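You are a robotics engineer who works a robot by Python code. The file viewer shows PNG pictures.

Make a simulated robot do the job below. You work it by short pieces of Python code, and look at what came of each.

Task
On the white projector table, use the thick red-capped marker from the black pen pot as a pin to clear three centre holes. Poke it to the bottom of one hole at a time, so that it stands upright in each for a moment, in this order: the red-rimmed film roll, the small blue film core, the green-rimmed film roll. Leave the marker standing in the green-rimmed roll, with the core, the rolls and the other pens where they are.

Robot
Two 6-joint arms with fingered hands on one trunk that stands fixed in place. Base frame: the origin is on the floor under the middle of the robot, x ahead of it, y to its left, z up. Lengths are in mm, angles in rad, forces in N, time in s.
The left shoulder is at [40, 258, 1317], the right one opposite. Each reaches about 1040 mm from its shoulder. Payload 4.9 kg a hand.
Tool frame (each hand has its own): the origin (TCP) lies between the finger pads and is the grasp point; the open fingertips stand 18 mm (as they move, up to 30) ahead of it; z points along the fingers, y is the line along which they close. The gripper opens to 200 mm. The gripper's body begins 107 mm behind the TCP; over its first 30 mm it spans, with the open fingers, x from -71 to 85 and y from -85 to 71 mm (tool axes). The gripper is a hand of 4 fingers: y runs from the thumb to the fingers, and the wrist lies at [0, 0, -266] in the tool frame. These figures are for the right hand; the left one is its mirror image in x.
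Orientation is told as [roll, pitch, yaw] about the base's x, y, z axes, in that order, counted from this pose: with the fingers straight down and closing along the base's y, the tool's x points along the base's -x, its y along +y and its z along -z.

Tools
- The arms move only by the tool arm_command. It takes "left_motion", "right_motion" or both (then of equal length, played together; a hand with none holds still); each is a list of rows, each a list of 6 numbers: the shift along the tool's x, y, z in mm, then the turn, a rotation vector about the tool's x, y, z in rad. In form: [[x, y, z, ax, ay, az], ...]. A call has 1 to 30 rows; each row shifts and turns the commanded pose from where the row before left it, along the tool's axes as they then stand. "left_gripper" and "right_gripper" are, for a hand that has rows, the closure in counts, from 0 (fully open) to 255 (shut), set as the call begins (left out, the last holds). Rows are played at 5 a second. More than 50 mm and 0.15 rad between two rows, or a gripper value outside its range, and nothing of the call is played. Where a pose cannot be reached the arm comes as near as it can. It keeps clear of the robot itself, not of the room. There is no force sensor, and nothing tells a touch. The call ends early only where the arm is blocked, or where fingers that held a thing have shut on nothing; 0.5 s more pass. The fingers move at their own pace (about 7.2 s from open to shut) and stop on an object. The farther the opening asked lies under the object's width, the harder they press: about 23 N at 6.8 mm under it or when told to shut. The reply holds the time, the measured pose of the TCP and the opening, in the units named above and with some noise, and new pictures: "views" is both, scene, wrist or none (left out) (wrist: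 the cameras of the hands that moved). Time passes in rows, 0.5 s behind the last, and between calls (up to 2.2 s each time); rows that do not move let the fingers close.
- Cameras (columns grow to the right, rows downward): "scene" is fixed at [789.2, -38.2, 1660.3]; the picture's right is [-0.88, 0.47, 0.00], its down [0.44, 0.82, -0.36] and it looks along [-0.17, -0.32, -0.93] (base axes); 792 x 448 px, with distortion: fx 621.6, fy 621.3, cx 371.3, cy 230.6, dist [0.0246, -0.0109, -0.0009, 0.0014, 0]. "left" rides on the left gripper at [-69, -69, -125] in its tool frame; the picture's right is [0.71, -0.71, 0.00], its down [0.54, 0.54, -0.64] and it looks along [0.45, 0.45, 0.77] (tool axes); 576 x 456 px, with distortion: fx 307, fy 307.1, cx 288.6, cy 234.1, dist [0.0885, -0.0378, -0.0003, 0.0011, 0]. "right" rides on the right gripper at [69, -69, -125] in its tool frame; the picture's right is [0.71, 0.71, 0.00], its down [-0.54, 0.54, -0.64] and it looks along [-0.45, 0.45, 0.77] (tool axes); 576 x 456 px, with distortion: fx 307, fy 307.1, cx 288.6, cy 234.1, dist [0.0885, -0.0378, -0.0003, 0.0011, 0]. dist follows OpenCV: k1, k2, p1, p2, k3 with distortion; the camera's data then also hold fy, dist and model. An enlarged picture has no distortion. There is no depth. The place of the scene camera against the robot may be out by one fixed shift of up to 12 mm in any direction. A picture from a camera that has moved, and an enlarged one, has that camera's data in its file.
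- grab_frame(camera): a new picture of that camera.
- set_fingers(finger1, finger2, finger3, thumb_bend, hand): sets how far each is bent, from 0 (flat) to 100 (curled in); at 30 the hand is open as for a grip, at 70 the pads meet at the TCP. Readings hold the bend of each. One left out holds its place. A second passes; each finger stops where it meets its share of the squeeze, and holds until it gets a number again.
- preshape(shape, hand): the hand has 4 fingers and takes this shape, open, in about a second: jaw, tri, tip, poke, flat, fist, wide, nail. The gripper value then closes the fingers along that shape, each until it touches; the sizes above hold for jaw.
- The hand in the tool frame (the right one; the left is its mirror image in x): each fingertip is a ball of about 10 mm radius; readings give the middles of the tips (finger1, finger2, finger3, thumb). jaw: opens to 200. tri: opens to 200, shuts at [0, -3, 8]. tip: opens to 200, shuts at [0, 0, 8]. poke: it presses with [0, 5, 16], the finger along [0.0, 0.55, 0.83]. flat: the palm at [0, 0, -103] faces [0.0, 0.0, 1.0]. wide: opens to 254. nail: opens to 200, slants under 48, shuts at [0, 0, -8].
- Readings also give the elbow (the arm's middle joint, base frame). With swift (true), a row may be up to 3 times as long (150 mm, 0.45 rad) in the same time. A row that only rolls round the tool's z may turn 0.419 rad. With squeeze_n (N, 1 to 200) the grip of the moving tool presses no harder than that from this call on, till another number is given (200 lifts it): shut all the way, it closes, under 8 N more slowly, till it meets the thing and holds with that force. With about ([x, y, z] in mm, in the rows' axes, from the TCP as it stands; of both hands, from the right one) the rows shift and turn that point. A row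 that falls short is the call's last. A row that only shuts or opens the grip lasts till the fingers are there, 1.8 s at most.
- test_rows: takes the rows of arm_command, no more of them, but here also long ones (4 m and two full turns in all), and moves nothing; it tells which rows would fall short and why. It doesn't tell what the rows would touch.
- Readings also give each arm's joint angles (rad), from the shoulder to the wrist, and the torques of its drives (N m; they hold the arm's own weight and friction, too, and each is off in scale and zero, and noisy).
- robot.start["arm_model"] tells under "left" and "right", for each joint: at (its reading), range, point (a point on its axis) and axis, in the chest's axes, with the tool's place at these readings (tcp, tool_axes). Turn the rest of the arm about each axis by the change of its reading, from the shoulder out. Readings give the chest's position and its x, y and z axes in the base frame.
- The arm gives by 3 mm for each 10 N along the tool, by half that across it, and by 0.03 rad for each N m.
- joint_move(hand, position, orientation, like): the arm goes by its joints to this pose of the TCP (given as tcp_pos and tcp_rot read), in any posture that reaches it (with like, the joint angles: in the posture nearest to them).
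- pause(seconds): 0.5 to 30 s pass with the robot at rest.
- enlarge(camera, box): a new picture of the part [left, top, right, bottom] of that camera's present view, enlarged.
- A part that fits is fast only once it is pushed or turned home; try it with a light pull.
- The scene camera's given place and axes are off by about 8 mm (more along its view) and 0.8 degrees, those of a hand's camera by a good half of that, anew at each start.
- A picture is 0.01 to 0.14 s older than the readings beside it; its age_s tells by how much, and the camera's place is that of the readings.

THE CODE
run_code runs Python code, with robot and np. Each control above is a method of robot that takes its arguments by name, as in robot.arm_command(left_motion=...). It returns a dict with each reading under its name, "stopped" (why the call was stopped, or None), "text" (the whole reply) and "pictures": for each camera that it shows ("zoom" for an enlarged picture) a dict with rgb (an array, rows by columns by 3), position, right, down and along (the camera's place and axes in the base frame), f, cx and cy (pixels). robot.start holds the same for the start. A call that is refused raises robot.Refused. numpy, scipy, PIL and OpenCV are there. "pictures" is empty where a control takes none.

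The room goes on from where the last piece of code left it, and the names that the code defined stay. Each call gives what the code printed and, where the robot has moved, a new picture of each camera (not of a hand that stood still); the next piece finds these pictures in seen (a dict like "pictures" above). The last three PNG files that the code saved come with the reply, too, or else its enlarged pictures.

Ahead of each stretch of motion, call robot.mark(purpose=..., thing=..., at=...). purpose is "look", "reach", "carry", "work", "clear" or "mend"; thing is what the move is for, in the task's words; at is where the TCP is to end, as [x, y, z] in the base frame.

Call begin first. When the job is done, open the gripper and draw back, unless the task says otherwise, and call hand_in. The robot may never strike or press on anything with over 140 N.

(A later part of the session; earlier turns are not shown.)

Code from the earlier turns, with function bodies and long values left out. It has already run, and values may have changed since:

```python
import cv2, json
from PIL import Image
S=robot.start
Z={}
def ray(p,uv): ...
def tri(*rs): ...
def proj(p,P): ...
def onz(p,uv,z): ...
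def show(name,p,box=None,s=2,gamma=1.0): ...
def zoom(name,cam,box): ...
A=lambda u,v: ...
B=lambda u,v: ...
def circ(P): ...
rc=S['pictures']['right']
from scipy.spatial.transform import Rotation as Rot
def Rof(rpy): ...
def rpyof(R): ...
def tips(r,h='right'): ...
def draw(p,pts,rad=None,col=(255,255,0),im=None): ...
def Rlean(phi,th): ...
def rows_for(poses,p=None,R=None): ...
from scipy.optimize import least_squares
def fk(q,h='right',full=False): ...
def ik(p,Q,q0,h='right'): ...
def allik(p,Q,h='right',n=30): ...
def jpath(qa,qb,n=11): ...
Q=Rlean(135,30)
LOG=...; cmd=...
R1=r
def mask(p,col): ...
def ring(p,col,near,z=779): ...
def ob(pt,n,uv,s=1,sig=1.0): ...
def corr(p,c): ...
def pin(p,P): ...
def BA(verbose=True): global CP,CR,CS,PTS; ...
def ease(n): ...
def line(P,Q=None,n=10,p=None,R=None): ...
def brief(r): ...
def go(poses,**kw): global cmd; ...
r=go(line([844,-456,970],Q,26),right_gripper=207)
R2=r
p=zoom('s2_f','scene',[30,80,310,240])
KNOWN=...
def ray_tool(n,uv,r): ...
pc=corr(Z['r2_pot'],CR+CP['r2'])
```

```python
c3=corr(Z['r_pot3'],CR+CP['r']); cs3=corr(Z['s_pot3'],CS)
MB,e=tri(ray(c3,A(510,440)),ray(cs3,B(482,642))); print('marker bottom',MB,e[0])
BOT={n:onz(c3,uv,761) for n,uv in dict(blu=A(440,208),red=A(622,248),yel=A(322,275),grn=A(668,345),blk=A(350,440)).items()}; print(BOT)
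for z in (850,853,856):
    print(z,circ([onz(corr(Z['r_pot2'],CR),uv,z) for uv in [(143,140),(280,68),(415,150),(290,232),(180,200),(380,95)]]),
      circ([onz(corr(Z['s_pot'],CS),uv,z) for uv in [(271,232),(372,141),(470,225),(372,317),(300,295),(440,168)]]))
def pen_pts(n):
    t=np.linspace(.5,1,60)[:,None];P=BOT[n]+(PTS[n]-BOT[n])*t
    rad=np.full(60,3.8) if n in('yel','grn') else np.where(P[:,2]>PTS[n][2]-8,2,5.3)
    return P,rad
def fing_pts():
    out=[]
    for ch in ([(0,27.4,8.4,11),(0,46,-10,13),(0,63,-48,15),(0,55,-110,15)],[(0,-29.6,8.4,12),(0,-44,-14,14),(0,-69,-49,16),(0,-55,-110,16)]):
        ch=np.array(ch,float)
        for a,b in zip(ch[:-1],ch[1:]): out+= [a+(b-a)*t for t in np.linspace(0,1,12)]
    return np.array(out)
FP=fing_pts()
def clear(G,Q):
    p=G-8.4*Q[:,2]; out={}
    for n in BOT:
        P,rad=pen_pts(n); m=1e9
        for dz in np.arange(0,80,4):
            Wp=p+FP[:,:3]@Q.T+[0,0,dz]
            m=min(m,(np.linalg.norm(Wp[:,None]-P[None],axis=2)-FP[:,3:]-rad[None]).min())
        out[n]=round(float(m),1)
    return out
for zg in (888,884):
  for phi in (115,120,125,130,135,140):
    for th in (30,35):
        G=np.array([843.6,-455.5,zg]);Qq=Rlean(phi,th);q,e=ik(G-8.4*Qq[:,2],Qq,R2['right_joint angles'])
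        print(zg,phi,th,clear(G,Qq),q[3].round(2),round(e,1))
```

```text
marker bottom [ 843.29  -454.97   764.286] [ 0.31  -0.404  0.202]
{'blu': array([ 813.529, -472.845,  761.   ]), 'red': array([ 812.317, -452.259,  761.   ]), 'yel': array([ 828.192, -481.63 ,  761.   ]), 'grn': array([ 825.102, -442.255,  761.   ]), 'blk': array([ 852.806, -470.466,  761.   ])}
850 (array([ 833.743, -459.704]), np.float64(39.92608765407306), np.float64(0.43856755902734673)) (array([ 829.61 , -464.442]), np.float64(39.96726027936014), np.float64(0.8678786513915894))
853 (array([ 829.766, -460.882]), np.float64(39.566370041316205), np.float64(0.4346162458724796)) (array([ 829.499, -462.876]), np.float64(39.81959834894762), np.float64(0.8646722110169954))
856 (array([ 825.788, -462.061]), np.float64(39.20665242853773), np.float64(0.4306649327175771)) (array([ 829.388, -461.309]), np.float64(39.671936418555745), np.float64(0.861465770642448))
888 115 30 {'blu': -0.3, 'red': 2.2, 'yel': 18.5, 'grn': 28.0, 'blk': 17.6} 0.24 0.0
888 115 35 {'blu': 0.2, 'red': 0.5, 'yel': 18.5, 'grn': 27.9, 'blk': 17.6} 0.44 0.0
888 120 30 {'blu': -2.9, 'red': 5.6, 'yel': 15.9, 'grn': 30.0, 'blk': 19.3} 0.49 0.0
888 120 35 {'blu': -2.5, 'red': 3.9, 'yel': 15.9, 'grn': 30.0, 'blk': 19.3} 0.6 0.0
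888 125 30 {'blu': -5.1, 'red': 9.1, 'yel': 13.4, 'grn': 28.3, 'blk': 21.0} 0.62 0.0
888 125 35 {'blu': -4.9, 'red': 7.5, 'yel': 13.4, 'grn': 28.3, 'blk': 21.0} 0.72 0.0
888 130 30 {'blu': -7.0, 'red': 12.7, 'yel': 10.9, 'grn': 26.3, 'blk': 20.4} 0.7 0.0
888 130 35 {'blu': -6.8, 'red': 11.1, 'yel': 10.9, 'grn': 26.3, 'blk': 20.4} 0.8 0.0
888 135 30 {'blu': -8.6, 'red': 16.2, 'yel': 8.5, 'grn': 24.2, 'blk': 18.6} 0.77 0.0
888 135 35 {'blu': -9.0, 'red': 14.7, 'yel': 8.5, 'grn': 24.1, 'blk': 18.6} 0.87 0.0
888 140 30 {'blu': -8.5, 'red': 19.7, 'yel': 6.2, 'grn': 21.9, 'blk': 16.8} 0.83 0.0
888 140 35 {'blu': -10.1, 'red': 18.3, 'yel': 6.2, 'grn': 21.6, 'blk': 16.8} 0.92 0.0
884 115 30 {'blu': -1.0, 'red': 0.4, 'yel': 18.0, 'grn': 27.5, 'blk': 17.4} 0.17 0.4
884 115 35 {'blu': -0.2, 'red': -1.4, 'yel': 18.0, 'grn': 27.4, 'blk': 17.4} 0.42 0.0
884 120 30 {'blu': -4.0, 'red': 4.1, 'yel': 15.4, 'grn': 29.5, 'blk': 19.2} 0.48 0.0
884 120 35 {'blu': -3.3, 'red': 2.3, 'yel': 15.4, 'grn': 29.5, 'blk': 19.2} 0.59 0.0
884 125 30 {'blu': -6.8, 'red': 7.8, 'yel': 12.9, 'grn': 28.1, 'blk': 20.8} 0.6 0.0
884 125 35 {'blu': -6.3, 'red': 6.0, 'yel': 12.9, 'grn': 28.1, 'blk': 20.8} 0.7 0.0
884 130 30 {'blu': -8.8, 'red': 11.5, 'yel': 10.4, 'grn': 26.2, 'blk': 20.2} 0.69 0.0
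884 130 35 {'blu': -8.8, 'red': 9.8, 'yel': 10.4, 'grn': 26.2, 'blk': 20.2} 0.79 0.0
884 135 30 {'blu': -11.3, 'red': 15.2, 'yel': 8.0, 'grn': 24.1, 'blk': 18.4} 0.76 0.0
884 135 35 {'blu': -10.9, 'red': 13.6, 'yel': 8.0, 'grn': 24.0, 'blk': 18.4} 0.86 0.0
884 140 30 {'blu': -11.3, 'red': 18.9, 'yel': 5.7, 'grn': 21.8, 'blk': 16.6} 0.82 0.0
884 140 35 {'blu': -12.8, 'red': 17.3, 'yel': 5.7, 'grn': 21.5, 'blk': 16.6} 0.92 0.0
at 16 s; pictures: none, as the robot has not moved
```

```python
def fing_pts(rf,rt):
    out=[];df=27.4-rf;dt=29.6-rt
    for ch in ([(0,rf,8.4,11),(0,46-.85*df,-10+.1*df,12),(0,63-.5*df,-48+.3*df,14),(0,55,-110,15)],[(0,-rt,8.4,11.5),(0,-44+.85*dt,-14+.1*dt,12.5),(0,-69+.5*dt,-49+.3*dt,15),(0,-55,-110,16)]):
        ch=np.array(ch,float)
        for a,b in zip(ch[:-1],ch[1:]): out+= [a+(b-a)*t for t in np.linspace(0,1,12)]
    return np.array(out)
FP=fing_pts(23,22)
for zg in (888,):
  for phi in (105,110,114,118,122,150,155,160):
    for th in (20,25,30,35,40,45):
        G=np.array([843.6,-455.5,zg]);Qq=Rlean(phi,th);q,e=ik(G-8.4*Qq[:,2],Qq,R2['right_joint angles'])
        if e<.1 and q[3]>.3: print(zg,phi,th,clear(G,Qq),q.round(2))
```

```text
888 114 35 {'blu': 6.4, 'red': -0.3, 'yel': 20.1, 'grn': 23.8, 'blk': 14.5} [ 1.1   0.07  0.    0.39 -0.11 -1.46  0.06]
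888 114 40 {'blu': 7.0, 'red': -2.7, 'yel': 20.1, 'grn': 23.4, 'blk': 14.5} [ 1.03  0.05  0.    0.48 -0.21 -1.46  0.09]
888 114 45 {'blu': 7.5, 'red': -4.9, 'yel': 20.1, 'grn': 22.8, 'blk': 14.5} [ 0.99  0.03  0.    0.52 -0.32 -1.44  0.14]
888 118 30 {'blu': 4.0, 'red': 4.8, 'yel': 18.6, 'grn': 25.5, 'blk': 15.8} [ 1.1   0.1   0.    0.43  0.02 -1.49 -0.07]
888 118 35 {'blu': 4.5, 'red': 2.5, 'yel': 18.6, 'grn': 25.3, 'blk': 15.8} [ 1.01  0.08  0.    0.55 -0.06 -1.49 -0.03]
888 118 40 {'blu': 5.0, 'red': 0.2, 'yel': 18.6, 'grn': 25.0, 'blk': 15.8} [ 0.96  0.06  0.    0.62 -0.17 -1.47 -0.  ]
888 118 45 {'blu': 5.4, 'red': -2.0, 'yel': 18.6, 'grn': 24.6, 'blk': 15.8} [ 0.91  0.04  0.    0.66 -0.28 -1.44  0.03]
888 122 25 {'blu': 2.1, 'red': 9.2, 'yel': 17.2, 'grn': 26.8, 'blk': 17.0} [ 1.14  0.13  0.    0.36  0.13 -1.48 -0.18]
888 122 30 {'blu': 2.3, 'red': 7.3, 'yel': 17.2, 'grn': 26.8, 'blk': 17.0} [ 1.03  0.11  0.    0.55  0.07 -1.51 -0.15]
888 122 35 {'blu': 2.6, 'red': 5.4, 'yel': 17.2, 'grn': 26.8, 'blk': 17.0} [ 0.96  0.09  0.    0.65 -0.02 -1.5  -0.12]
888 122 40 {'blu': 3.0, 'red': 3.3, 'yel': 17.2, 'grn': 26.6, 'blk': 17.0} [ 0.9   0.07  0.    0.72 -0.13 -1.46 -0.1 ]
888 122 45 {'blu': 3.3, 'red': 1.2, 'yel': 17.2, 'grn': 26.3, 'blk': 17.0} [ 0.85  0.05  0.    0.76 -0.24 -1.42 -0.07]
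888 150 20 {'blu': 3.3, 'red': 27.0, 'yel': 5.7, 'grn': 16.2, 'blk': 9.3} [ 1.03  0.21  0.    0.58  0.44 -1.54 -0.76]
888 150 25 {'blu': 1.0, 'red': 25.9, 'yel': 6.7, 'grn': 15.7, 'blk': 9.3} [ 0.91  0.21  0.    0.77  0.41 -1.53 -0.73]
888 150 30 {'blu': -1.3, 'red': 24.6, 'yel': 7.4, 'grn': 15.0, 'blk': 9.3} [ 0.82  0.2   0.    0.9   0.36 -1.48 -0.73]
888 150 35 {'blu': -3.7, 'red': 23.3, 'yel': 7.8, 'grn': 13.7, 'blk': 9.3} [ 0.75  0.19  0.    1.    0.3  -1.42 -0.72]
888 150 40 {'blu': -6.2, 'red': 21.9, 'yel': 8.2, 'grn': 12.5, 'blk': 9.3} [ 0.68  0.19  0.    1.08  0.22 -1.34 -0.72]
888 150 45 {'blu': -8.7, 'red': 20.5, 'yel': 8.4, 'grn': 11.6, 'blk': 9.3} [ 0.62  0.18  0.    1.14  0.13 -1.24 -0.72]
888 155 20 {'blu': 6.4, 'red': 29.5, 'yel': 2.8, 'grn': 13.7, 'blk': 7.5} [ 1.02  0.22  0.    0.61  0.48 -1.54 -0.85]
888 155 25 {'blu': 4.0, 'red': 28.7, 'yel': 4.0, 'grn': 12.8, 'blk': 7.5} [ 0.9   0.22  0.    0.79  0.46 -1.53 -0.83]
888 155 30 {'blu': 1.5, 'red': 27.6, 'yel': 4.9, 'grn': 11.4, 'blk': 7.5} [ 0.81  0.22  0.    0.92  0.42 -1.47 -0.83]
888 155 35 {'blu': -1.0, 'red': 26.4, 'yel': 5.6, 'grn': 10.1, 'blk': 7.5} [ 0.73  0.22  0.    1.02  0.37 -1.4  -0.83]
888 155 40 {'blu': -3.6, 'red': 25.1, 'yel': 6.1, 'grn': 9.0, 'blk': 7.5} [ 0.66  0.21  0.    1.1   0.3  -1.32 -0.83]
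888 155 45 {'blu': -6.3, 'red': 23.8, 'yel': 6.4, 'grn': 8.1, 'blk': 7.5} [ 0.6   0.21  0.    1.16  0.22 -1.22 -0.83]
888 160 20 {'blu': 9.5, 'red': 31.7, 'yel': -0.7, 'grn': 10.8, 'blk': 5.7} [ 1.01  0.23  0.    0.62  0.52 -1.54 -0.95]
888 160 25 {'blu': 7.3, 'red': 31.2, 'yel': 1.0, 'grn': 9.2, 'blk': 5.7} [ 0.89  0.24  0.    0.81  0.51 -1.52 -0.94]
888 160 30 {'blu': 4.9, 'red': 30.4, 'yel': 2.2, 'grn': 7.8, 'blk': 5.7} [ 0.8   0.24  0.    0.94  0.48 -1.46 -0.93]
888 160 35 {'blu': 2.4, 'red': 29.3, 'yel': 3.0, 'grn': 6.5, 'blk': 5.7} [ 0.72  0.24  0.    1.04  0.44 -1.39 -0.94]
888 160 40 {'blu': -0.2, 'red': 28.2, 'yel': 3.7, 'grn': 5.4, 'blk': 5.7} [ 0.65  0.24  0.    1.12  0.38 -1.3  -0.94]
888 160 45 {'blu': -2.7, 'red': 27.1, 'yel': 4.2, 'grn': 4.5, 'blk': 5.7} [ 0.58  0.24  0.    1.18  0.32 -1.19 -0.95]
at 16 s; pictures: none, as the robot has not moved
```

```python
TH=22
def poseG(G,phi,th=None):
    Qq=Rlean(phi,TH if th is None else th); return (np.array(G,float)-8.4*Qq[:,2],Qq)
for phi in (152,153,154,155): print(phi,clear(np.array([843.6,-455.5,888]),Rlean(phi,TH)))
for phi in (154,165,180,190):
    ps=[poseG([843.6,-455.5,886],154),poseG([843.6,-455.5,1085],154)]
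    for k in ('Rroll','Bcore','Groll'):
        x,y,_=PTS[k]; ps+=[poseG([x,y,925],phi),poseG([x,y,880],phi),poseG([x,y,925],phi)]
    print(phi,robot.test_rows(right_motion=rows_for(ps))['text'].split('\n')[0])
    q=np.array(R2['right_joint angles'])
    for i in (0,1,3,6,9): q,e=ik(*ps[i],q); print('   ',q.round(2),round(e,1),fk(q,full=True)[2][3].round())
```

```text
152 {'blu': 3.5, 'red': 27.7, 'yel': 5.1, 'grn': 15.0, 'blk': 8.6}
153 {'blu': 4.1, 'red': 28.2, 'yel': 4.5, 'grn': 14.5, 'blk': 8.2}
154 {'blu': 4.8, 'red': 28.7, 'yel': 3.9, 'grn': 13.9, 'blk': 7.9}
155 {'blu': 5.4, 'red': 29.2, 'yel': 3.3, 'grn': 13.4, 'blk': 7.5}
154 every row is in reach
    [ 0.97  0.22  0.    0.68  0.46 -1.54 -0.83] 0.0 [ 359. -339. 1137.]
    [ 1.14  0.23  0.    0.86  0.67 -2.02 -0.64] 0.0 [ 384. -345. 1197.]
    [ 0.6   0.13  0.    1.32  0.57 -1.9  -0.57] 0.0 [ 276. -306. 1030.]
    [ 0.44 -0.18  0.    1.55  0.32 -2.02 -0.48] 0.0 [ 227. -190. 1000.]
    [ 0.62 -0.05  0.    1.29  0.39 -1.9  -0.52] 0.0 [ 284. -239. 1033.]
165 every row is in reach
    [ 0.97  0.22  0.    0.68  0.46 -1.54 -0.83] 0.0 [ 359. -339. 1137.]
    [ 1.14  0.23  0.    0.86  0.67 -2.02 -0.64] 0.0 [ 384. -345. 1197.]
    [ 0.58  0.17  0.    1.34  0.67 -1.88 -0.76] 0.0 [ 269. -321. 1028.]
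    [ 0.43 -0.14  0.    1.58  0.42 -2.01 -0.67] 0.0 [ 222. -205.  994.]
    [ 0.6  -0.02  0.    1.32  0.49 -1.88 -0.72] 0.0 [ 278. -252. 1028.]
180 every row is in reach
    [ 0.97  0.22  0.    0.68  0.46 -1.54 -0.83] 0.0 [ 359. -339. 1137.]
    [ 1.14  0.23  0.    0.86  0.67 -2.02 -0.64] 0.0 [ 384. -345. 1197.]
    [ 0.58  0.22  0.    1.33  0.81 -1.86 -1.03] 0.0 [ 266. -341. 1030.]
    [ 0.42 -0.08  0.    1.61  0.59 -2.01 -0.91] 0.0 [ 221. -229.  990.]
    [ 0.59  0.04  0.    1.33  0.63 -1.87 -0.98] 0.0 [ 275. -272. 1026.]
190 every row is in reach
    [ 0.97  0.22  0.    0.68  0.46 -1.54 -0.83] 0.0 [ 359. -339. 1137.]
    [ 1.14  0.23  0.    0.86  0.67 -2.02 -0.64] 0.0 [ 384. -345. 1197.]
    [ 0.58  0.26  0.    1.31  0.9  -1.85 -1.21] 0.0 [ 267. -352. 1034.]
    [ 0.42 -0.03  0.    1.6   0.7  -2.02 -1.06] 0.0 [ 222. -246.  990.]
    [ 0.6   0.07  0.    1.32  0.73 -1.87 -1.15] 0.0 [ 277. -285. 1028.]
at 16 s; pictures: scene
```

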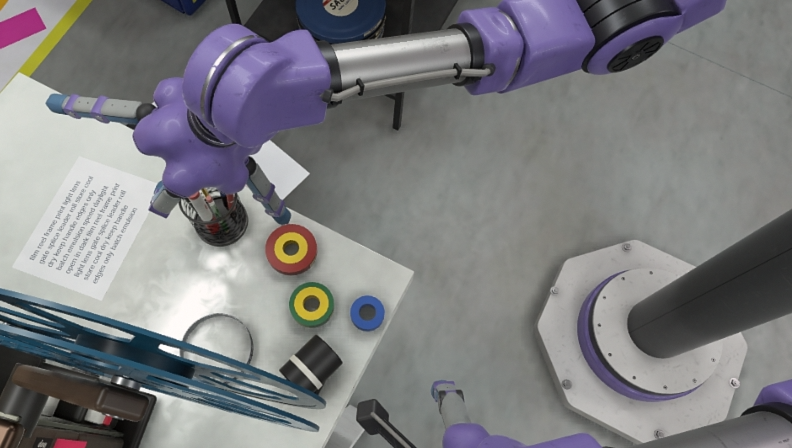

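```python
PHI=153.5
P1,Q1=poseG([843.6,-455.5,912],PHI); P1=P1+1.2*Q1[:,1]
n=10; w=Rot.from_matrix(cmd['R'].T@Q1).as_rotvec(); sr=np.r_[ease(7),np.ones(3)]
path=[(cmd['p']+(P1-cmd['p'])*[a,a,s],cmd['R']@Rot.from_rotvec(w*a).as_matrix()) for s,a in zip(ease(n),sr)]
def clr(p,Q,FP):
    Wp=p+FP[:,:3]@Q.T; return {n:round(float((np.linalg.norm(Wp[:,None]-pen_pts(n)[0][None],axis=2)-FP[:,3:]-pen_pts(n)[1][None]).min()),1) for n in BOT}
cl=[min(clr(p,Qq,fing_pts(27.4,29.6)).values()) for p,Qq in path]; print(cl)
assert min(cl)>0
r=go(path,right_gripper=222); R3=r
show('a',draw(corr(zoom('r3_pot','right',[190,90,430,300]),CR),np.r_[tips(r),[PTS[k] for k in ('marker','yel','grn','blk','blu','red')]]),None,2)
```

```text
[23.3, 20.3, 16.3, 12.4, 9.7, 7.4, 5.9, 5.2, 4.7, 4.5]
stopped None t 18.8
  tcp_pos [840.0, -452.7, 921.3]
  tcp_rot [-0.003, -0.389, -0.461]
  gripper_width 25.9
  bend [0.0, 65.0, 0.0, 65.0]
  fingertips [[144.2, -0.2, -10.9], [0.2, 21.8, 8.1], [-142.8, -0.3, -11.2], [0.3, -23.2, 8.1]]
  joint angles [0.969, 0.22, 0.0, 0.744, 0.49, -1.616, -0.785]
  joint torques [30.73, 4.69, -0.38, 13.37, -0.1, 0.25, -0.67]
  cmd [ 841.319 -453.022  919.788] [ 0.    -0.384 -0.463]
at 19 s; pictures: scene, right, a.png
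```

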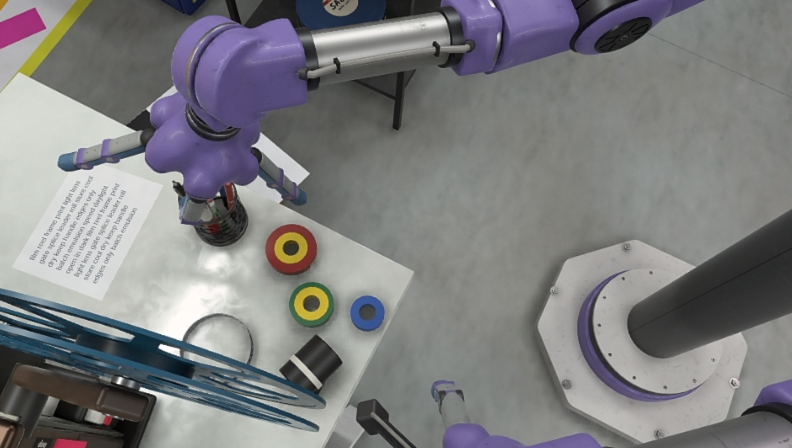

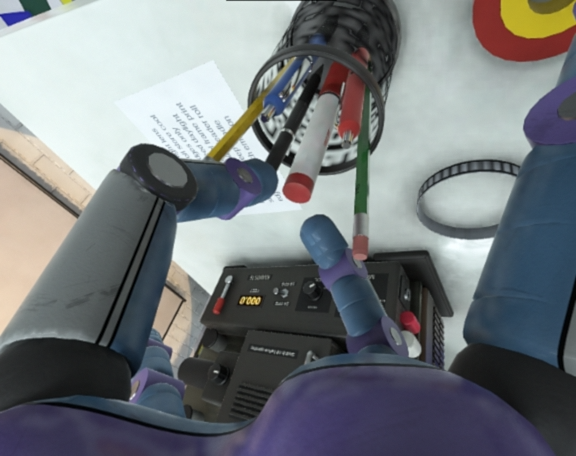

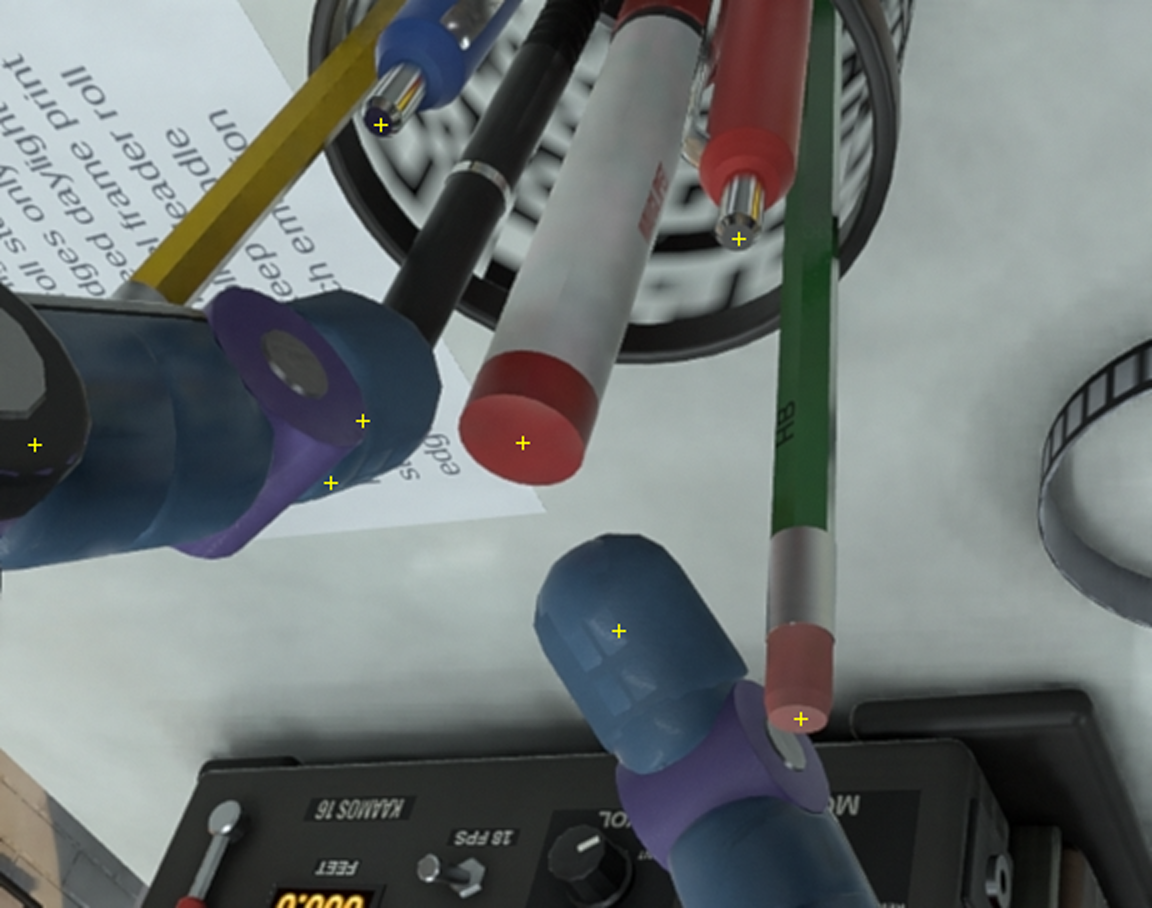

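```python
for k,uv in dict(marker=(521,440),grn=(798,718),blu=(378,122),red=(736,236),pD=(546,513)).items(): ob(k,'r3_pot',uv,2)
BA()
def camtcp(p):
    M=Rot.from_matrix(np.c_[p['right'],p['down'],p['along']]).as_matrix()
    Rt=M@MC.T; return p['position']-Rt@PC,Rt
Rs=Rof(S['right_tcp_rot']); MC=Rs.T@Rot.from_matrix(np.c_[rc['right'],rc['down'],rc['along']]).as_matrix(); PC=Rs.T@(rc['position']-S['right_tcp_pos']); print(MC,PC)
pt,Rt=camtcp(Z['r3_pot']); print('tcp from cam',pt,rpyof(Rt))
T=pt+np.array(R3['right_fingertips'])@Rt.T; mid=(T[1]+T[3])/2; print('mid',mid,'marker',PTS['marker'])
pc=corr(Z['r3_pot'],CR)
print(onz(pc,(521/2,440/2),PTS['marker'][2]))
for nm,uv,x in (('th dip',(295,364),11),('f2 dip',(787,745),11)):
    o,d=ray_tool('r3_pot',np.array(uv)/2,R3); print(nm,o+d*(x-o[0])/d[0])
show('a',draw(corr(zoom('r3_f','right',[215,140,365,275]),CR),T,10),None,2)
show('b',draw(corr(zoom('s3_f','scene',[150,160,280,250]),CS),T,10),None,1.5)
```

```text
cost 16.680574426467885 n 177 
scene [-10.419   2.08   -2.673] [ -4.025   9.71  -13.141] [2.481 2.733 1.664] 
right [-2.234  0.246 -3.546] [-2.844 -4.807 -5.709] [0.603 0.796 0.862] [1.798 1.809 2.053]
r [-0.098  0.273 -0.026] [-0.93  -0.397 -0.04 ]
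r1 [ 0.083 -0.157 -0.272] [ 0.809 -0.202  0.513]
r2 [ 0.038 -0.277  0.108] [-0.351  0.204 -0.828]
r3 [0.075 0.122 0.042] [0.336 0.349 0.028]
Bcore [ 695.6 -227.3  774.1] [1.  1.  1.3]
Groll [ 762.5 -276.3  774.1] [1.  0.9 1.3]
Rroll [ 752.8 -368.5  774. ] [0.9 0.8 1.3]
blk [ 859.4 -477.2  904.2] [0.8 0.7 1. ]
blu [ 799.7 -483.   903.7] [0.7 0.7 1. ]
c2 [1029.4 -871.7  758. ] [1.9 2.  1.4]
corner [ 601.9 -254.   758. ] [1.1 1.2 1.4]
grn [ 825.8 -418.5  933.4] [0.7 0.6 0.9]
marker [ 843.6 -455.6  897.7] [0.8 0.7 1. ]
pA [ 888.3 -562.4  758.2] [1.1 0.9 1.4]
pB [ 990.2 -672.4  758.1] [1.5 1.2 1.4]
pC [1137.5 -536.4  758.1] [1.9 1.1 1.4]
pD [1035.4 -426.3  758.3] [1.6 0.9 1.4]
red [ 795.2 -445.9  903.5] [0.7 0.6 1. ]
yel [ 832.8 -505.7  933.1] [0.7 0.7 1. ]
[[ 0.708 -0.541 -0.454]
 [ 0.706  0.543  0.454]
 [ 0.001 -0.642  0.767]] [  71.36   -67.925 -124.968]
tcp from cam [ 841.515 -453.684  920.654] [ 0.    -0.387 -0.465]
mid [ 843.729 -455.575  913.059] marker [ 843.562 -455.568  897.653]
[ 843.456 -455.651  897.653]
th dip [ 11.    -39.136 -12.21 ]
f2 dip [11.    39.561 -8.111]
at 19 s; pictures: a.png, b.png
```

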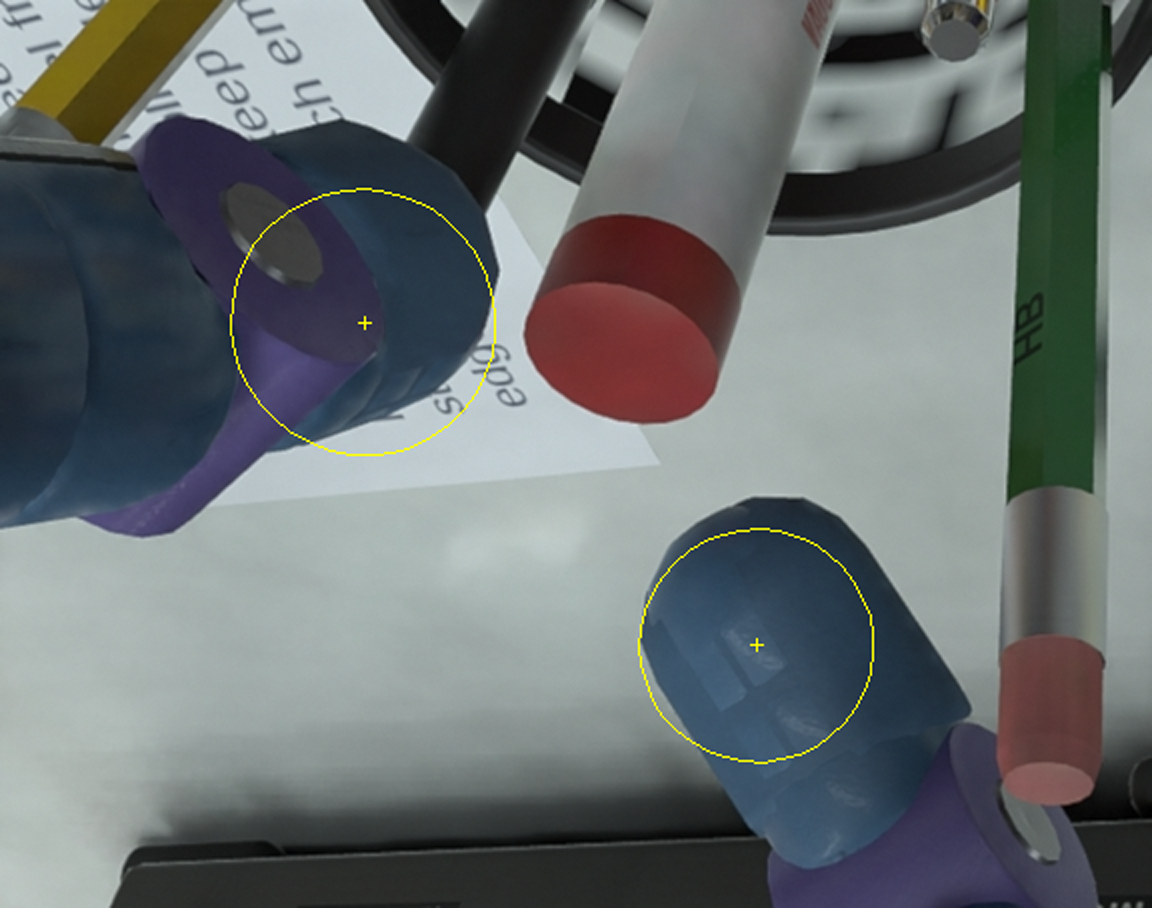

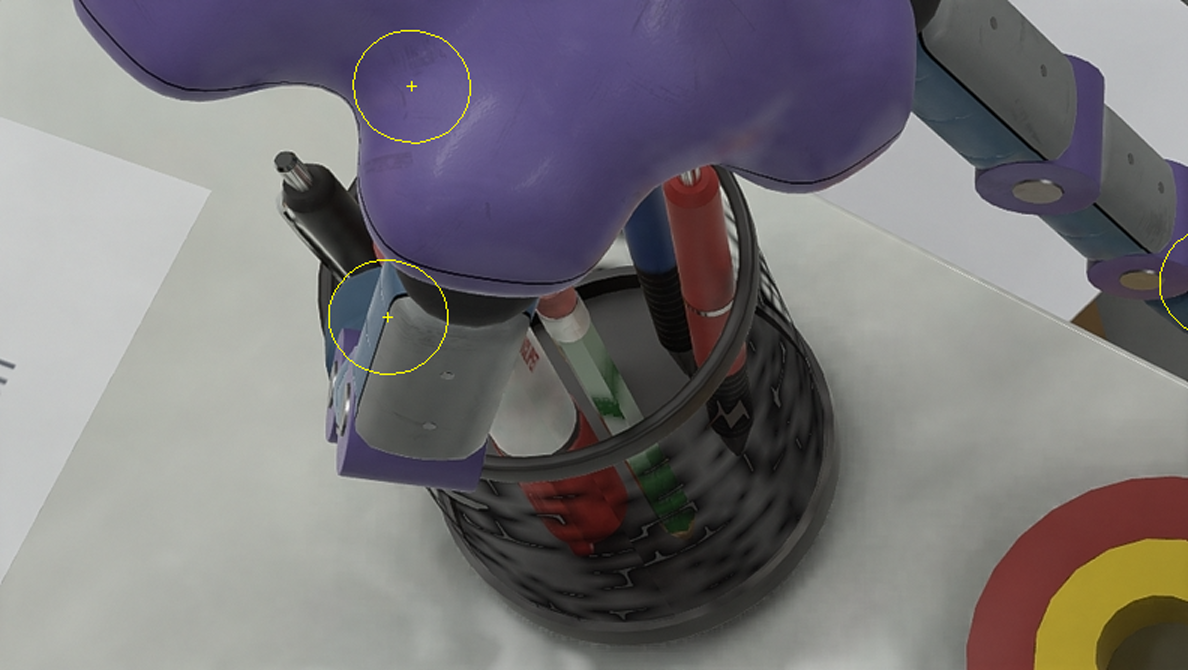

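```python
for n,rr in (('r_pot',S),('r1_pot',R1),('r2_pot',R2),('r3_pot',R3)):
    p=Z[n];Rr=Rof(rr['right_tcp_rot']);M=Rot.from_matrix(np.c_[p['right'],p['down'],p['along']]).as_matrix()
    d=p['position']-rr['right_tcp_pos']
    print(n,Rr.T@d,'base diff',d-Rr@[69.3,-69.3,-125],Rot.from_matrix(MC.T@Rr.T@M).as_rotvec()*1000,'fk-read',fk(rr['right_joint angles'])[0]-rr['right_tcp_pos'])
lc=S['pictures']['left'];print(Rof(S['left_tcp_rot']).T@(lc['position']-S['left_tcp_pos']))
for uv in ((680,590),(705,635),(750,695),(800,760)):
    o,d=ray_tool('r3_f',np.array(uv)/2,R3); print(o+d*(0-o[0])/d[0])
g=robot.grab_frame(camera='right'); print(g['text'],g['pictures']['right']['position'],Z['r3_pot']['position'])
```

```text
r_pot [  71.36   -67.925 -124.968] base diff [-1.302  2.108 -0.031] [-0.  0. -0.] fk-read [-0.207  1.912 -0.092]
r1_pot [  70.17   -68.48  -125.288] base diff [-0.057  1.214 -0.185] [-1.147 -0.024 -0.21 ] fk-read [-0.226 -0.567  0.881]
r2_pot [  69.918  -67.143 -126.07 ] base diff [0.763 2.284 0.614] [-0.654  1.163  4.375] fk-read [ 0.535  1.385 -0.392]
r3_pot [  69.997  -68.052 -123.701] base diff [ 0.419  1.181 -1.47 ] [ 0.057 -0.709  4.786] fk-read [ 0.765 -1.123 -1.002]
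[ -66.793  -68.751 -125.874]
[ 0.    10.594  6.014]
[ 0.    13.391  2.649]
[ 0.    18.57  -0.558]
[ 0.    24.342 -3.902]
taken [ 709.8 -463.6 1009.4] [ 709.8 -463.6 1009.4]
at 19 s; pictures: none, as the robot has not moved
```

```python
ps=corr(Z['s3_f'],CS)
for nm,uv,zt in (('screw1',(447,376),-85),('screw2',(429,426),-65),('pip mid',((337+476)/2,(474+490)/2),-48)):
    o,d=ray(ps,(np.array(uv)+.5)/1.5-.5);o=Rt.T@(o-pt);d=Rt.T@d;print(nm,o+d*(zt-o[2])/d[2],d)
M0=onz(corr(Z['s_pot2'],CS),(288,307),897.7);print(M0,Rt.T@(M0+[0,0,913-897.7]-pt))
```

```text
screw1 [  1.006  69.625 -85.   ] [ 0.1   -0.378  0.921]
screw2 [  1.166  70.313 -65.   ] [ 0.098 -0.368  0.925]
pip mid [  0.317  73.689 -48.   ] [ 0.095 -0.357  0.929]
[ 843.659 -455.744  897.7  ] [ 0.259 -0.883  8.159]
at 19 s; pictures: none, as the robot has not moved
```

```python
r=go(line(cmd['p']+[0.2,-0.2,-25.5],None,6)); R4=r
zoom('r4_m','right',[230,40,400,250])
r=go([(cmd['p'],cmd['R'])]*2,right_gripper=255,squeeze_n=12); R5=r
zoom('r5_m','right',[230,40,400,250])
show('a',Z['r4_m'],None,2);show('b',Z['r5_m'],None,2)
```

```text
stopped None t 20.3
  tcp_pos [841.7, -453.1, 894.8]
  tcp_rot [-0.003, -0.389, -0.461]
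  gripper_width 25.9
  bend [0.0, 65.0, 0.0, 65.0]
  fingertips [[143.0, 0.1, -11.6], [0.2, 21.8, 8.1], [-142.8, -0.3, -11.2], [0.3, -23.2, 8.1]]
  joint angles [0.97, 0.215, 0.0, 0.679, 0.452, -1.532, -0.815]
  joint torques [31.08, 4.67, -0.56, 13.66, -0.09, 0.37, -0.6]
  cmd [ 841.519 -453.222  894.288] [ 0.    -0.384 -0.463]
stopped None t 21.9
  tcp_pos [841.8, -453.2, 895.0]
  tcp_rot [-0.003, -0.389, -0.461]
  gripper_width 13.8
  bend [16.0, 68.0, 17.0, 68.0]
  fingertips [[129.0, -0.3, -0.2], [-0.3, 16.4, 6.9], [-129.0, -0.7, -1.0], [-0.2, -14.9, 7.7]]
  joint angles [0.97, 0.215, 0.0, 0.679, 0.452, -1.532, -0.815]
  joint torques [30.36, 5.18, -0.69, 13.47, -0.05, 0.21, -0.58]
  cmd [ 841.519 -453.222  894.288] [ 0.    -0.384 -0.463]
at 22 s; pictures: scene, right, a.png, b.png
```

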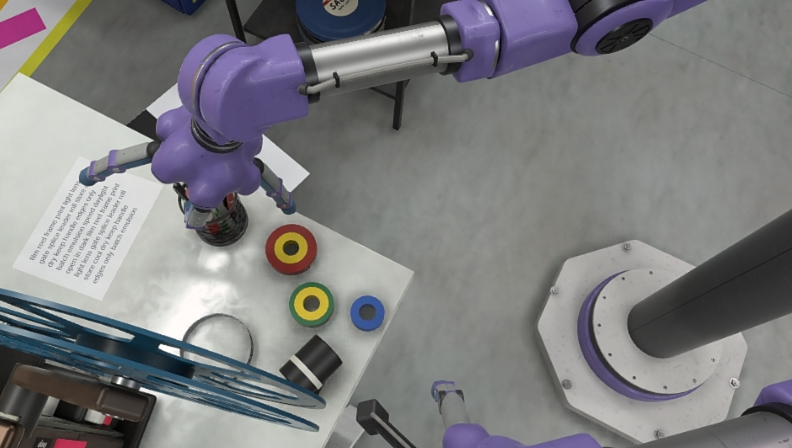

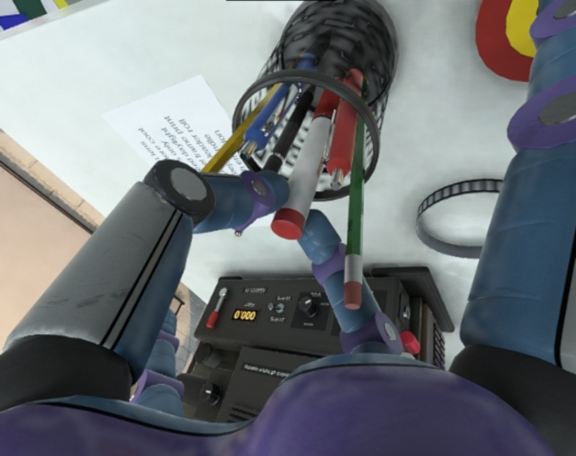

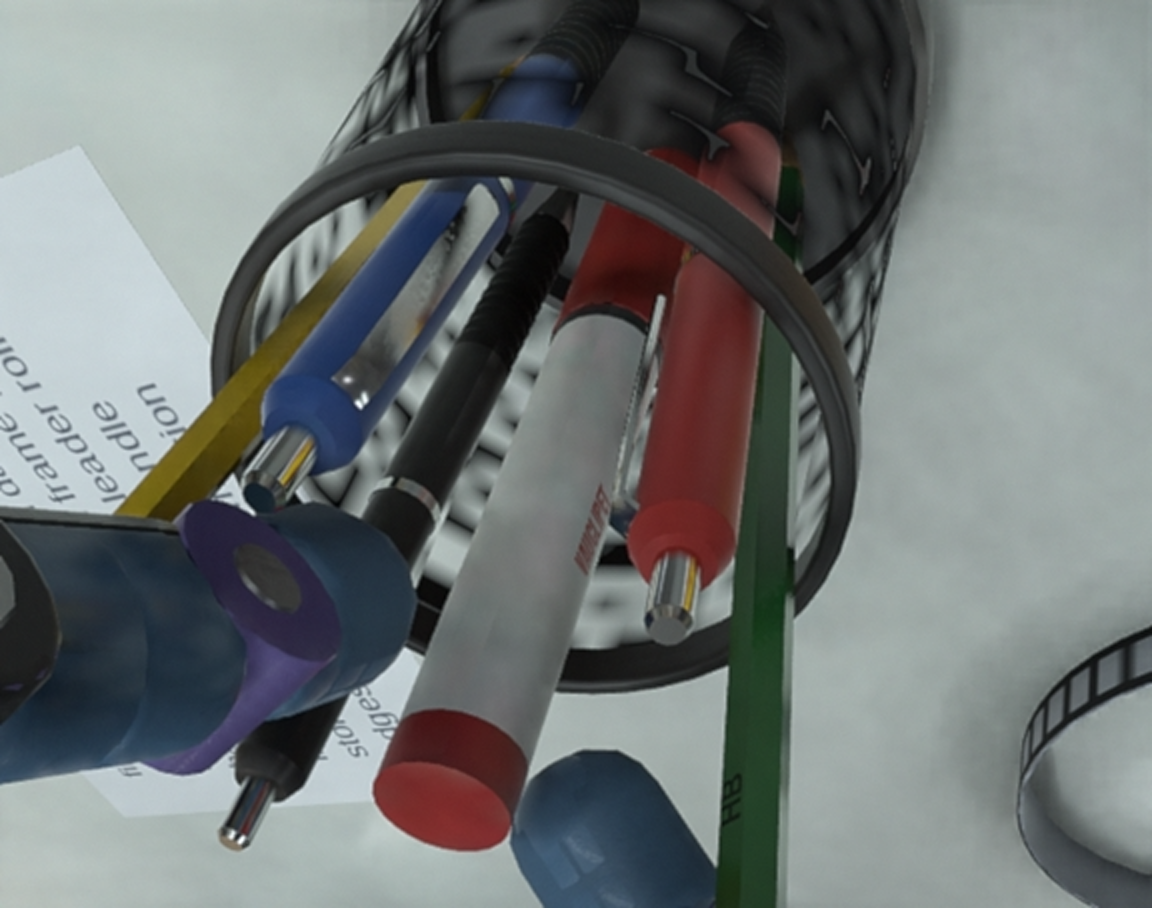

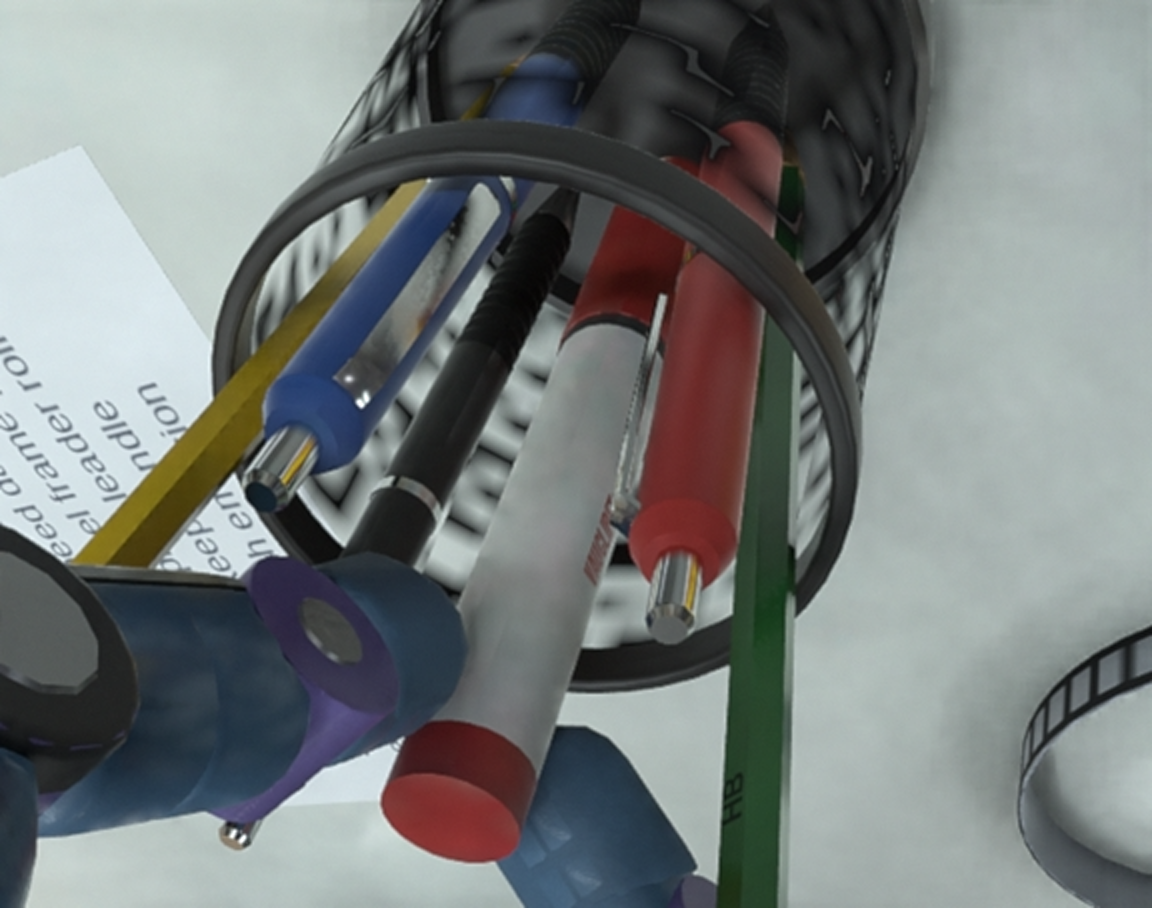

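```python
robot.mark(purpose='carry',thing='thick red-capped marker',at=[750,-367,925])
r=go(line(cmd['p']+[0,0,188],None,14)); R6=r
show('a',zoom('r6_m','right',[230,40,400,250]),None,2)
show('b',zoom('s6_m','scene',[100,90,300,260]),None,1.5)
```

```text
stopped None t 25.2
  tcp_pos [842.2, -454.1, 1082.9]
  tcp_rot [-0.003, -0.382, -0.462]
  gripper_width 13.8
  bend [26.0, 68.0, 26.0, 68.0]
  fingertips [[115.5, 0.2, 5.9], [-0.3, 16.4, 6.9], [-115.9, -0.2, 5.9], [-0.2, -14.9, 7.7]]
  joint angles [1.138, 0.23, 0.0, 0.853, 0.656, -1.998, -0.639]
  joint torques [30.96, 3.42, -0.81, 12.77, -0.06, 0.16, -0.59]
  cmd [ 841.519 -453.222 1082.288] [ 0.    -0.384 -0.463]
at 25 s; pictures: scene, right, a.png, b.png
```

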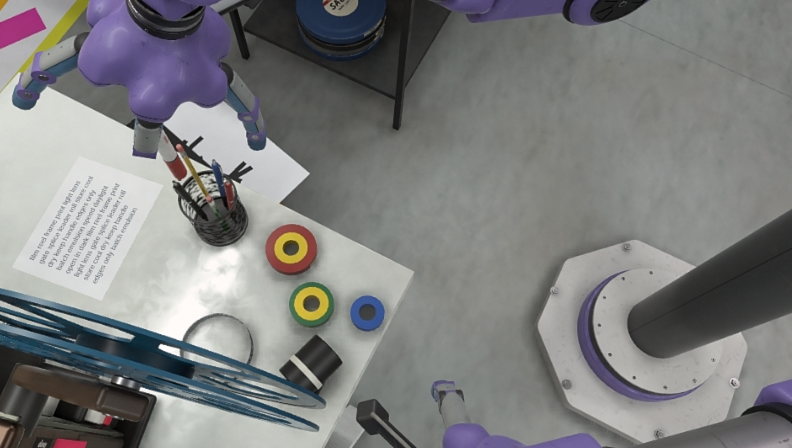

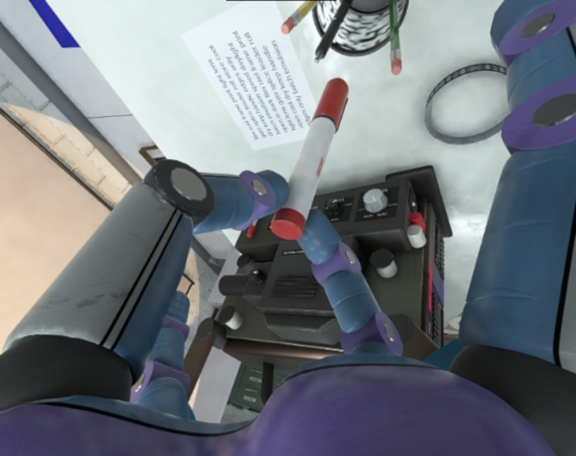

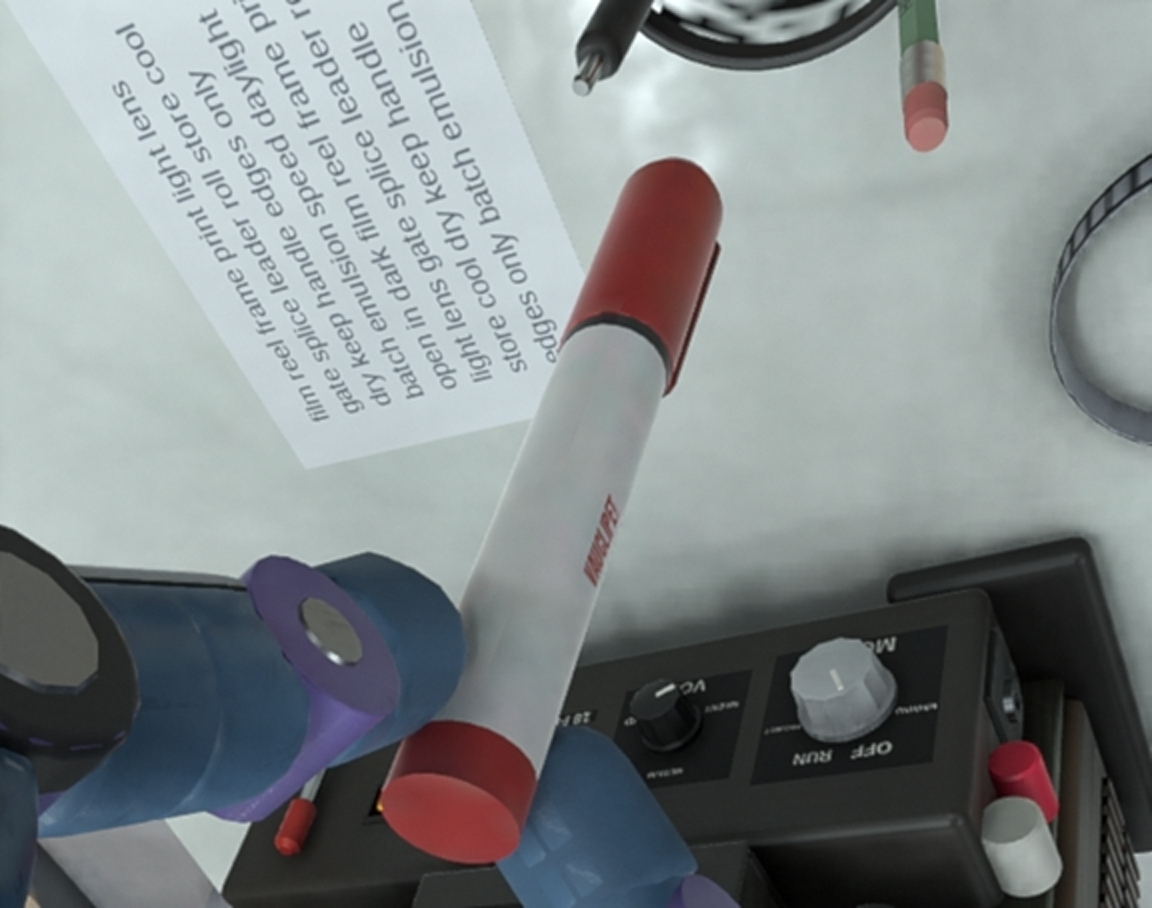

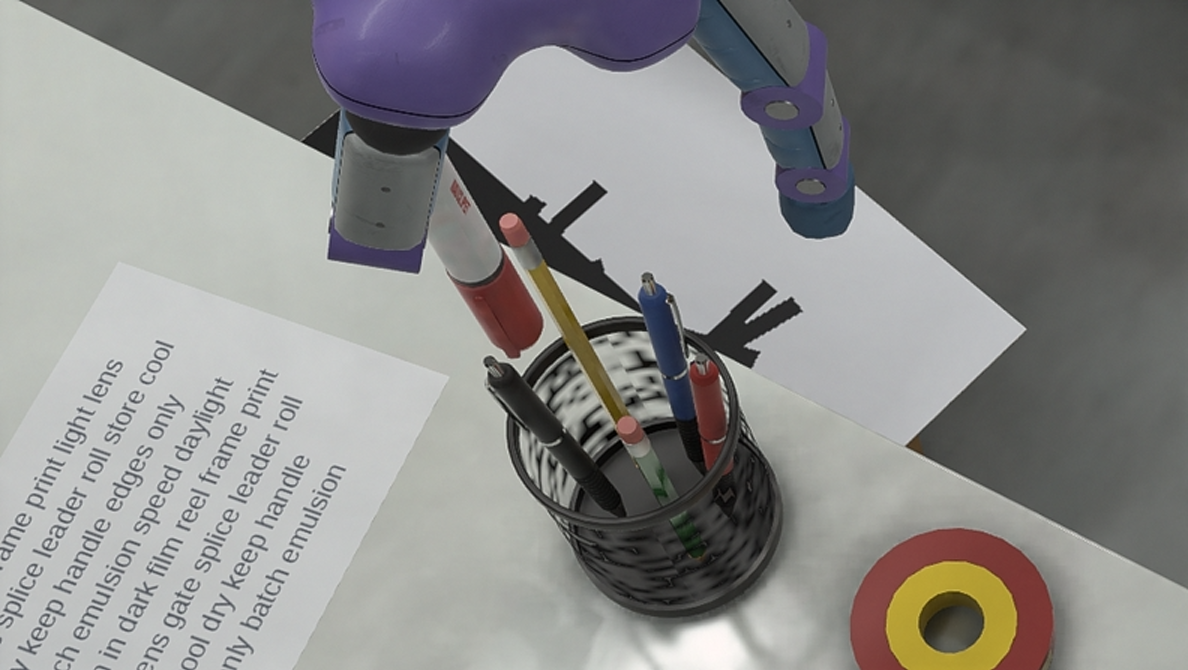

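```python
from scipy.ndimage import map_coordinates, gaussian_filter1d
PCn=np.array([69.9,-68.2,-125.])  # mean camera offset against the TCP readings
def camtcp(p):
    M=Rot.from_matrix(np.c_[p['right'],p['down'],p['along']]).as_matrix()
    Rt=M@MC.T; return p['position']-Rt@PCn,Rt
for k,uv in dict(grn=(926,134),blk=(581,88),pC=(306,467)).items(): ob(k,'r6_m',uv,2)
for k,uv in dict(marker=(442,806),blk=(233,843),blu=(259,497),red=(667,630),pA=(78,146),pC=(124,817)).items(): ob(k,'r4_m',uv,2)
BA()
def sil(p,Bm,a,s,rad,side):
    C=Bm+a*s; v=p['position']-C; v=v-a*(v@a); D=np.linalg.norm(v); v/=D; w=np.cross(a,v)
    c=rad/D; return C+rad*(c*v+side*np.sqrt(1-c*c)*w)
def edge(p,uv,nrm,wd):
    t=np.arange(-wd,wd+.01,.25); im=p['rgb'].astype(float); tg=np.array([-nrm[1],nrm[0]]); pr=0
    for k in (-1.5,0,1.5):
        xy=uv+t[:,None]*nrm+k*tg
        pr=pr+np.stack([map_coordinates(im[...,c],[xy[:,1],xy[:,0]],order=1,mode='nearest') for c in range(3)],1)/3
    g=np.linalg.norm(gaussian_filter1d(pr,3,axis=0,order=1),axis=1); i=g.argmax(); return uv+t[i]*nrm,g[i]
def ringpts(C,a,rad,n=40):
    u=np.cross(a,[1,0,0.]);u/=np.linalg.norm(u);v=np.cross(a,u);t=np.linspace(0,2*np.pi,n)[:,None]
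    return C+rad*(u*np.cos(t)+v*np.sin(t))
LEN=137.5
def fitmarker(views,Bm,a,topview=None,rads=(8.5,9.2),free_r=False):
    a=a/np.linalg.norm(a); rads=np.array(rads)
    for wd in (9,4,3):
        E=[]
        for p,spec in views:
            for ri,side,s0,s1 in spec:
                for s in np.linspace(s0,s1,12):
                    u=pin(p,sil(p,Bm,a,s,rads[ri],side));u2=pin(p,sil(p,Bm,a,s+1,rads[ri],side));t=(u2-u)/np.linalg.norm(u2-u)
                    e,g=edge(p,u,np.array([-t[1],t[0]]),wd); E.append((p,e,ri,side,*ray(p,e)))
        B0,a0,r0=Bm.copy(),a.copy(),rads.copy()
        def un(x):
            aa=a0+[x[3],x[4],0]; return B0+x[:3],aa/np.linalg.norm(aa),r0+x[5:7]
        def f(x):
            Bb,aa,rr=un(x);res=[]
            for p,e,ri,side,o,d in E:
                n=np.cross(d,aa);n/=np.linalg.norm(n);res.append(((o-Bb)@n*side-rr[ri])/.15)
            if topview is not None: res+=list((pin(topview[0],Bb+aa*LEN)-topview[1])/.5)
            res+=list(x[:3]/10)+list(x[3:5]/.1)+list(x[5:7]/(1 if free_r else .001)); return np.array(res)
        s=least_squares(f,np.zeros(7),loss='soft_l1',x_scale='jac'); Bm,a,rads=un(s.x)
    return Bm,a,rads,E,np.median(np.abs(s.fun))*.15
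def overlay(name,p,curves,pts=(),s=2):
    im=cv2.resize(p['rgb'],None,fx=s,fy=s,interpolation=cv2.INTER_CUBIC)
    for C in curves: cv2.polylines(im,[np.round((np.array([pin(p,c) for c in C])+.5)*s-.5).astype(np.int32)],False,(0,255,255),1,cv2.LINE_AA)
    for e in pts: cv2.circle(im,tuple(np.round((e+.5)*s-.5).astype(int).tolist()),2,(255,255,0),-1)
    Image.fromarray(im).save(name+'.png')
ph=corr(Z['r6_m'],CR+CP['r6']); ps=corr(zoom('s6_m2','scene',[120,115,230,190]),CS)
TOPUV=(np.array([451,817.])+.5)/2-.5
HS=[(0,1,55,100),(0,-1,55,100),(1,-1,10,40)]
Bm,a,rads,E,err=fitmarker([(ph,HS),(ps,[(1,1,8,40),(1,-1,8,40),(0,-1,50,60),(0,1,50,85)])],np.array([844.3,-454.3,948.]),np.array([0,0,1.]),(ph,TOPUV),free_r=True)
print(Bm,a,rads,err,'top',Bm+a*LEN)
cur=[ringpts(Bm,a,rads[1]),ringpts(Bm+a*LEN,a,rads[0]),ringpts(Bm+a*45,a,rads[1])]
overlay('a',ph,cur,[e[1] for e in E if e[0] is ph]);overlay('b',ps,cur,[e[1] for e in E if e[0] is ps],1.5)
```

```text
cost 23.90560719361418 n 207 
scene [-10.953   2.729  -2.475] [ -3.5     9.805 -11.981] [2.305 2.584 1.536] 
right [-1.9    0.179 -3.3  ] [-2.98  -5.911 -5.243] [0.577 0.785 0.801] [1.618 1.683 1.874]
r [-0.161  0.2   -0.032] [-0.538 -0.583  0.346]
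r1 [-0.078 -0.332 -0.197] [ 1.322 -0.564  0.303]
r2 [-0.304 -0.477  0.294] [ 0.155 -0.163 -0.962]
r3 [-0.384 -0.135  0.111] [ 0.771 -0.164 -0.112]
r4 [ 0.755  0.293 -0.316] [ 0.16   0.795 -0.072]
r6 [ 0.337  0.399 -0.001] [-1.999  0.655  0.207]
Bcore [ 696.2 -227.6  773.5] [0.9 0.9 1.2]
Groll [ 763.  -276.7  773.6] [0.9 0.8 1.2]
Rroll [ 753.2 -368.8  773.5] [0.8 0.7 1.2]
blk [ 859.8 -477.8  903.6] [0.8 0.7 0.9]
blu [ 800.  -483.5  903.3] [0.7 0.6 1. ]
c2 [1029.4 -872.9  757.5] [1.8 1.9 1.3]
corner [ 602.3 -254.2  757.5] [1.  1.1 1.3]
grn [ 826.2 -418.9  932.9] [0.7 0.6 0.9]
marker [ 843.9 -456.1  897.1] [0.7 0.6 0.9]
pA [ 888.5 -563.   757.7] [1.1 0.8 1.3]
pB [ 990.3 -673.3  757.6] [1.4 1.1 1.3]
pC [1137.6 -537.5  757.6] [1.7 1.  1.3]
pD [1035.8 -427.1  757.8] [1.4 0.9 1.3]
red [ 795.5 -446.4  903.1] [0.7 0.6 0.9]
yel [ 833.1 -506.2  932.7] [0.7 0.7 0.9]
res blk r2_pot [ 0.073 -1.534]
[ 843.91  -453.253  949.539] [-0.001 -0.022  1.   ] [8.355 8.973] 0.08693613565823455 top [ 843.8   -456.252 1087.007]
at 25 s; pictures: a.png, b.png
```

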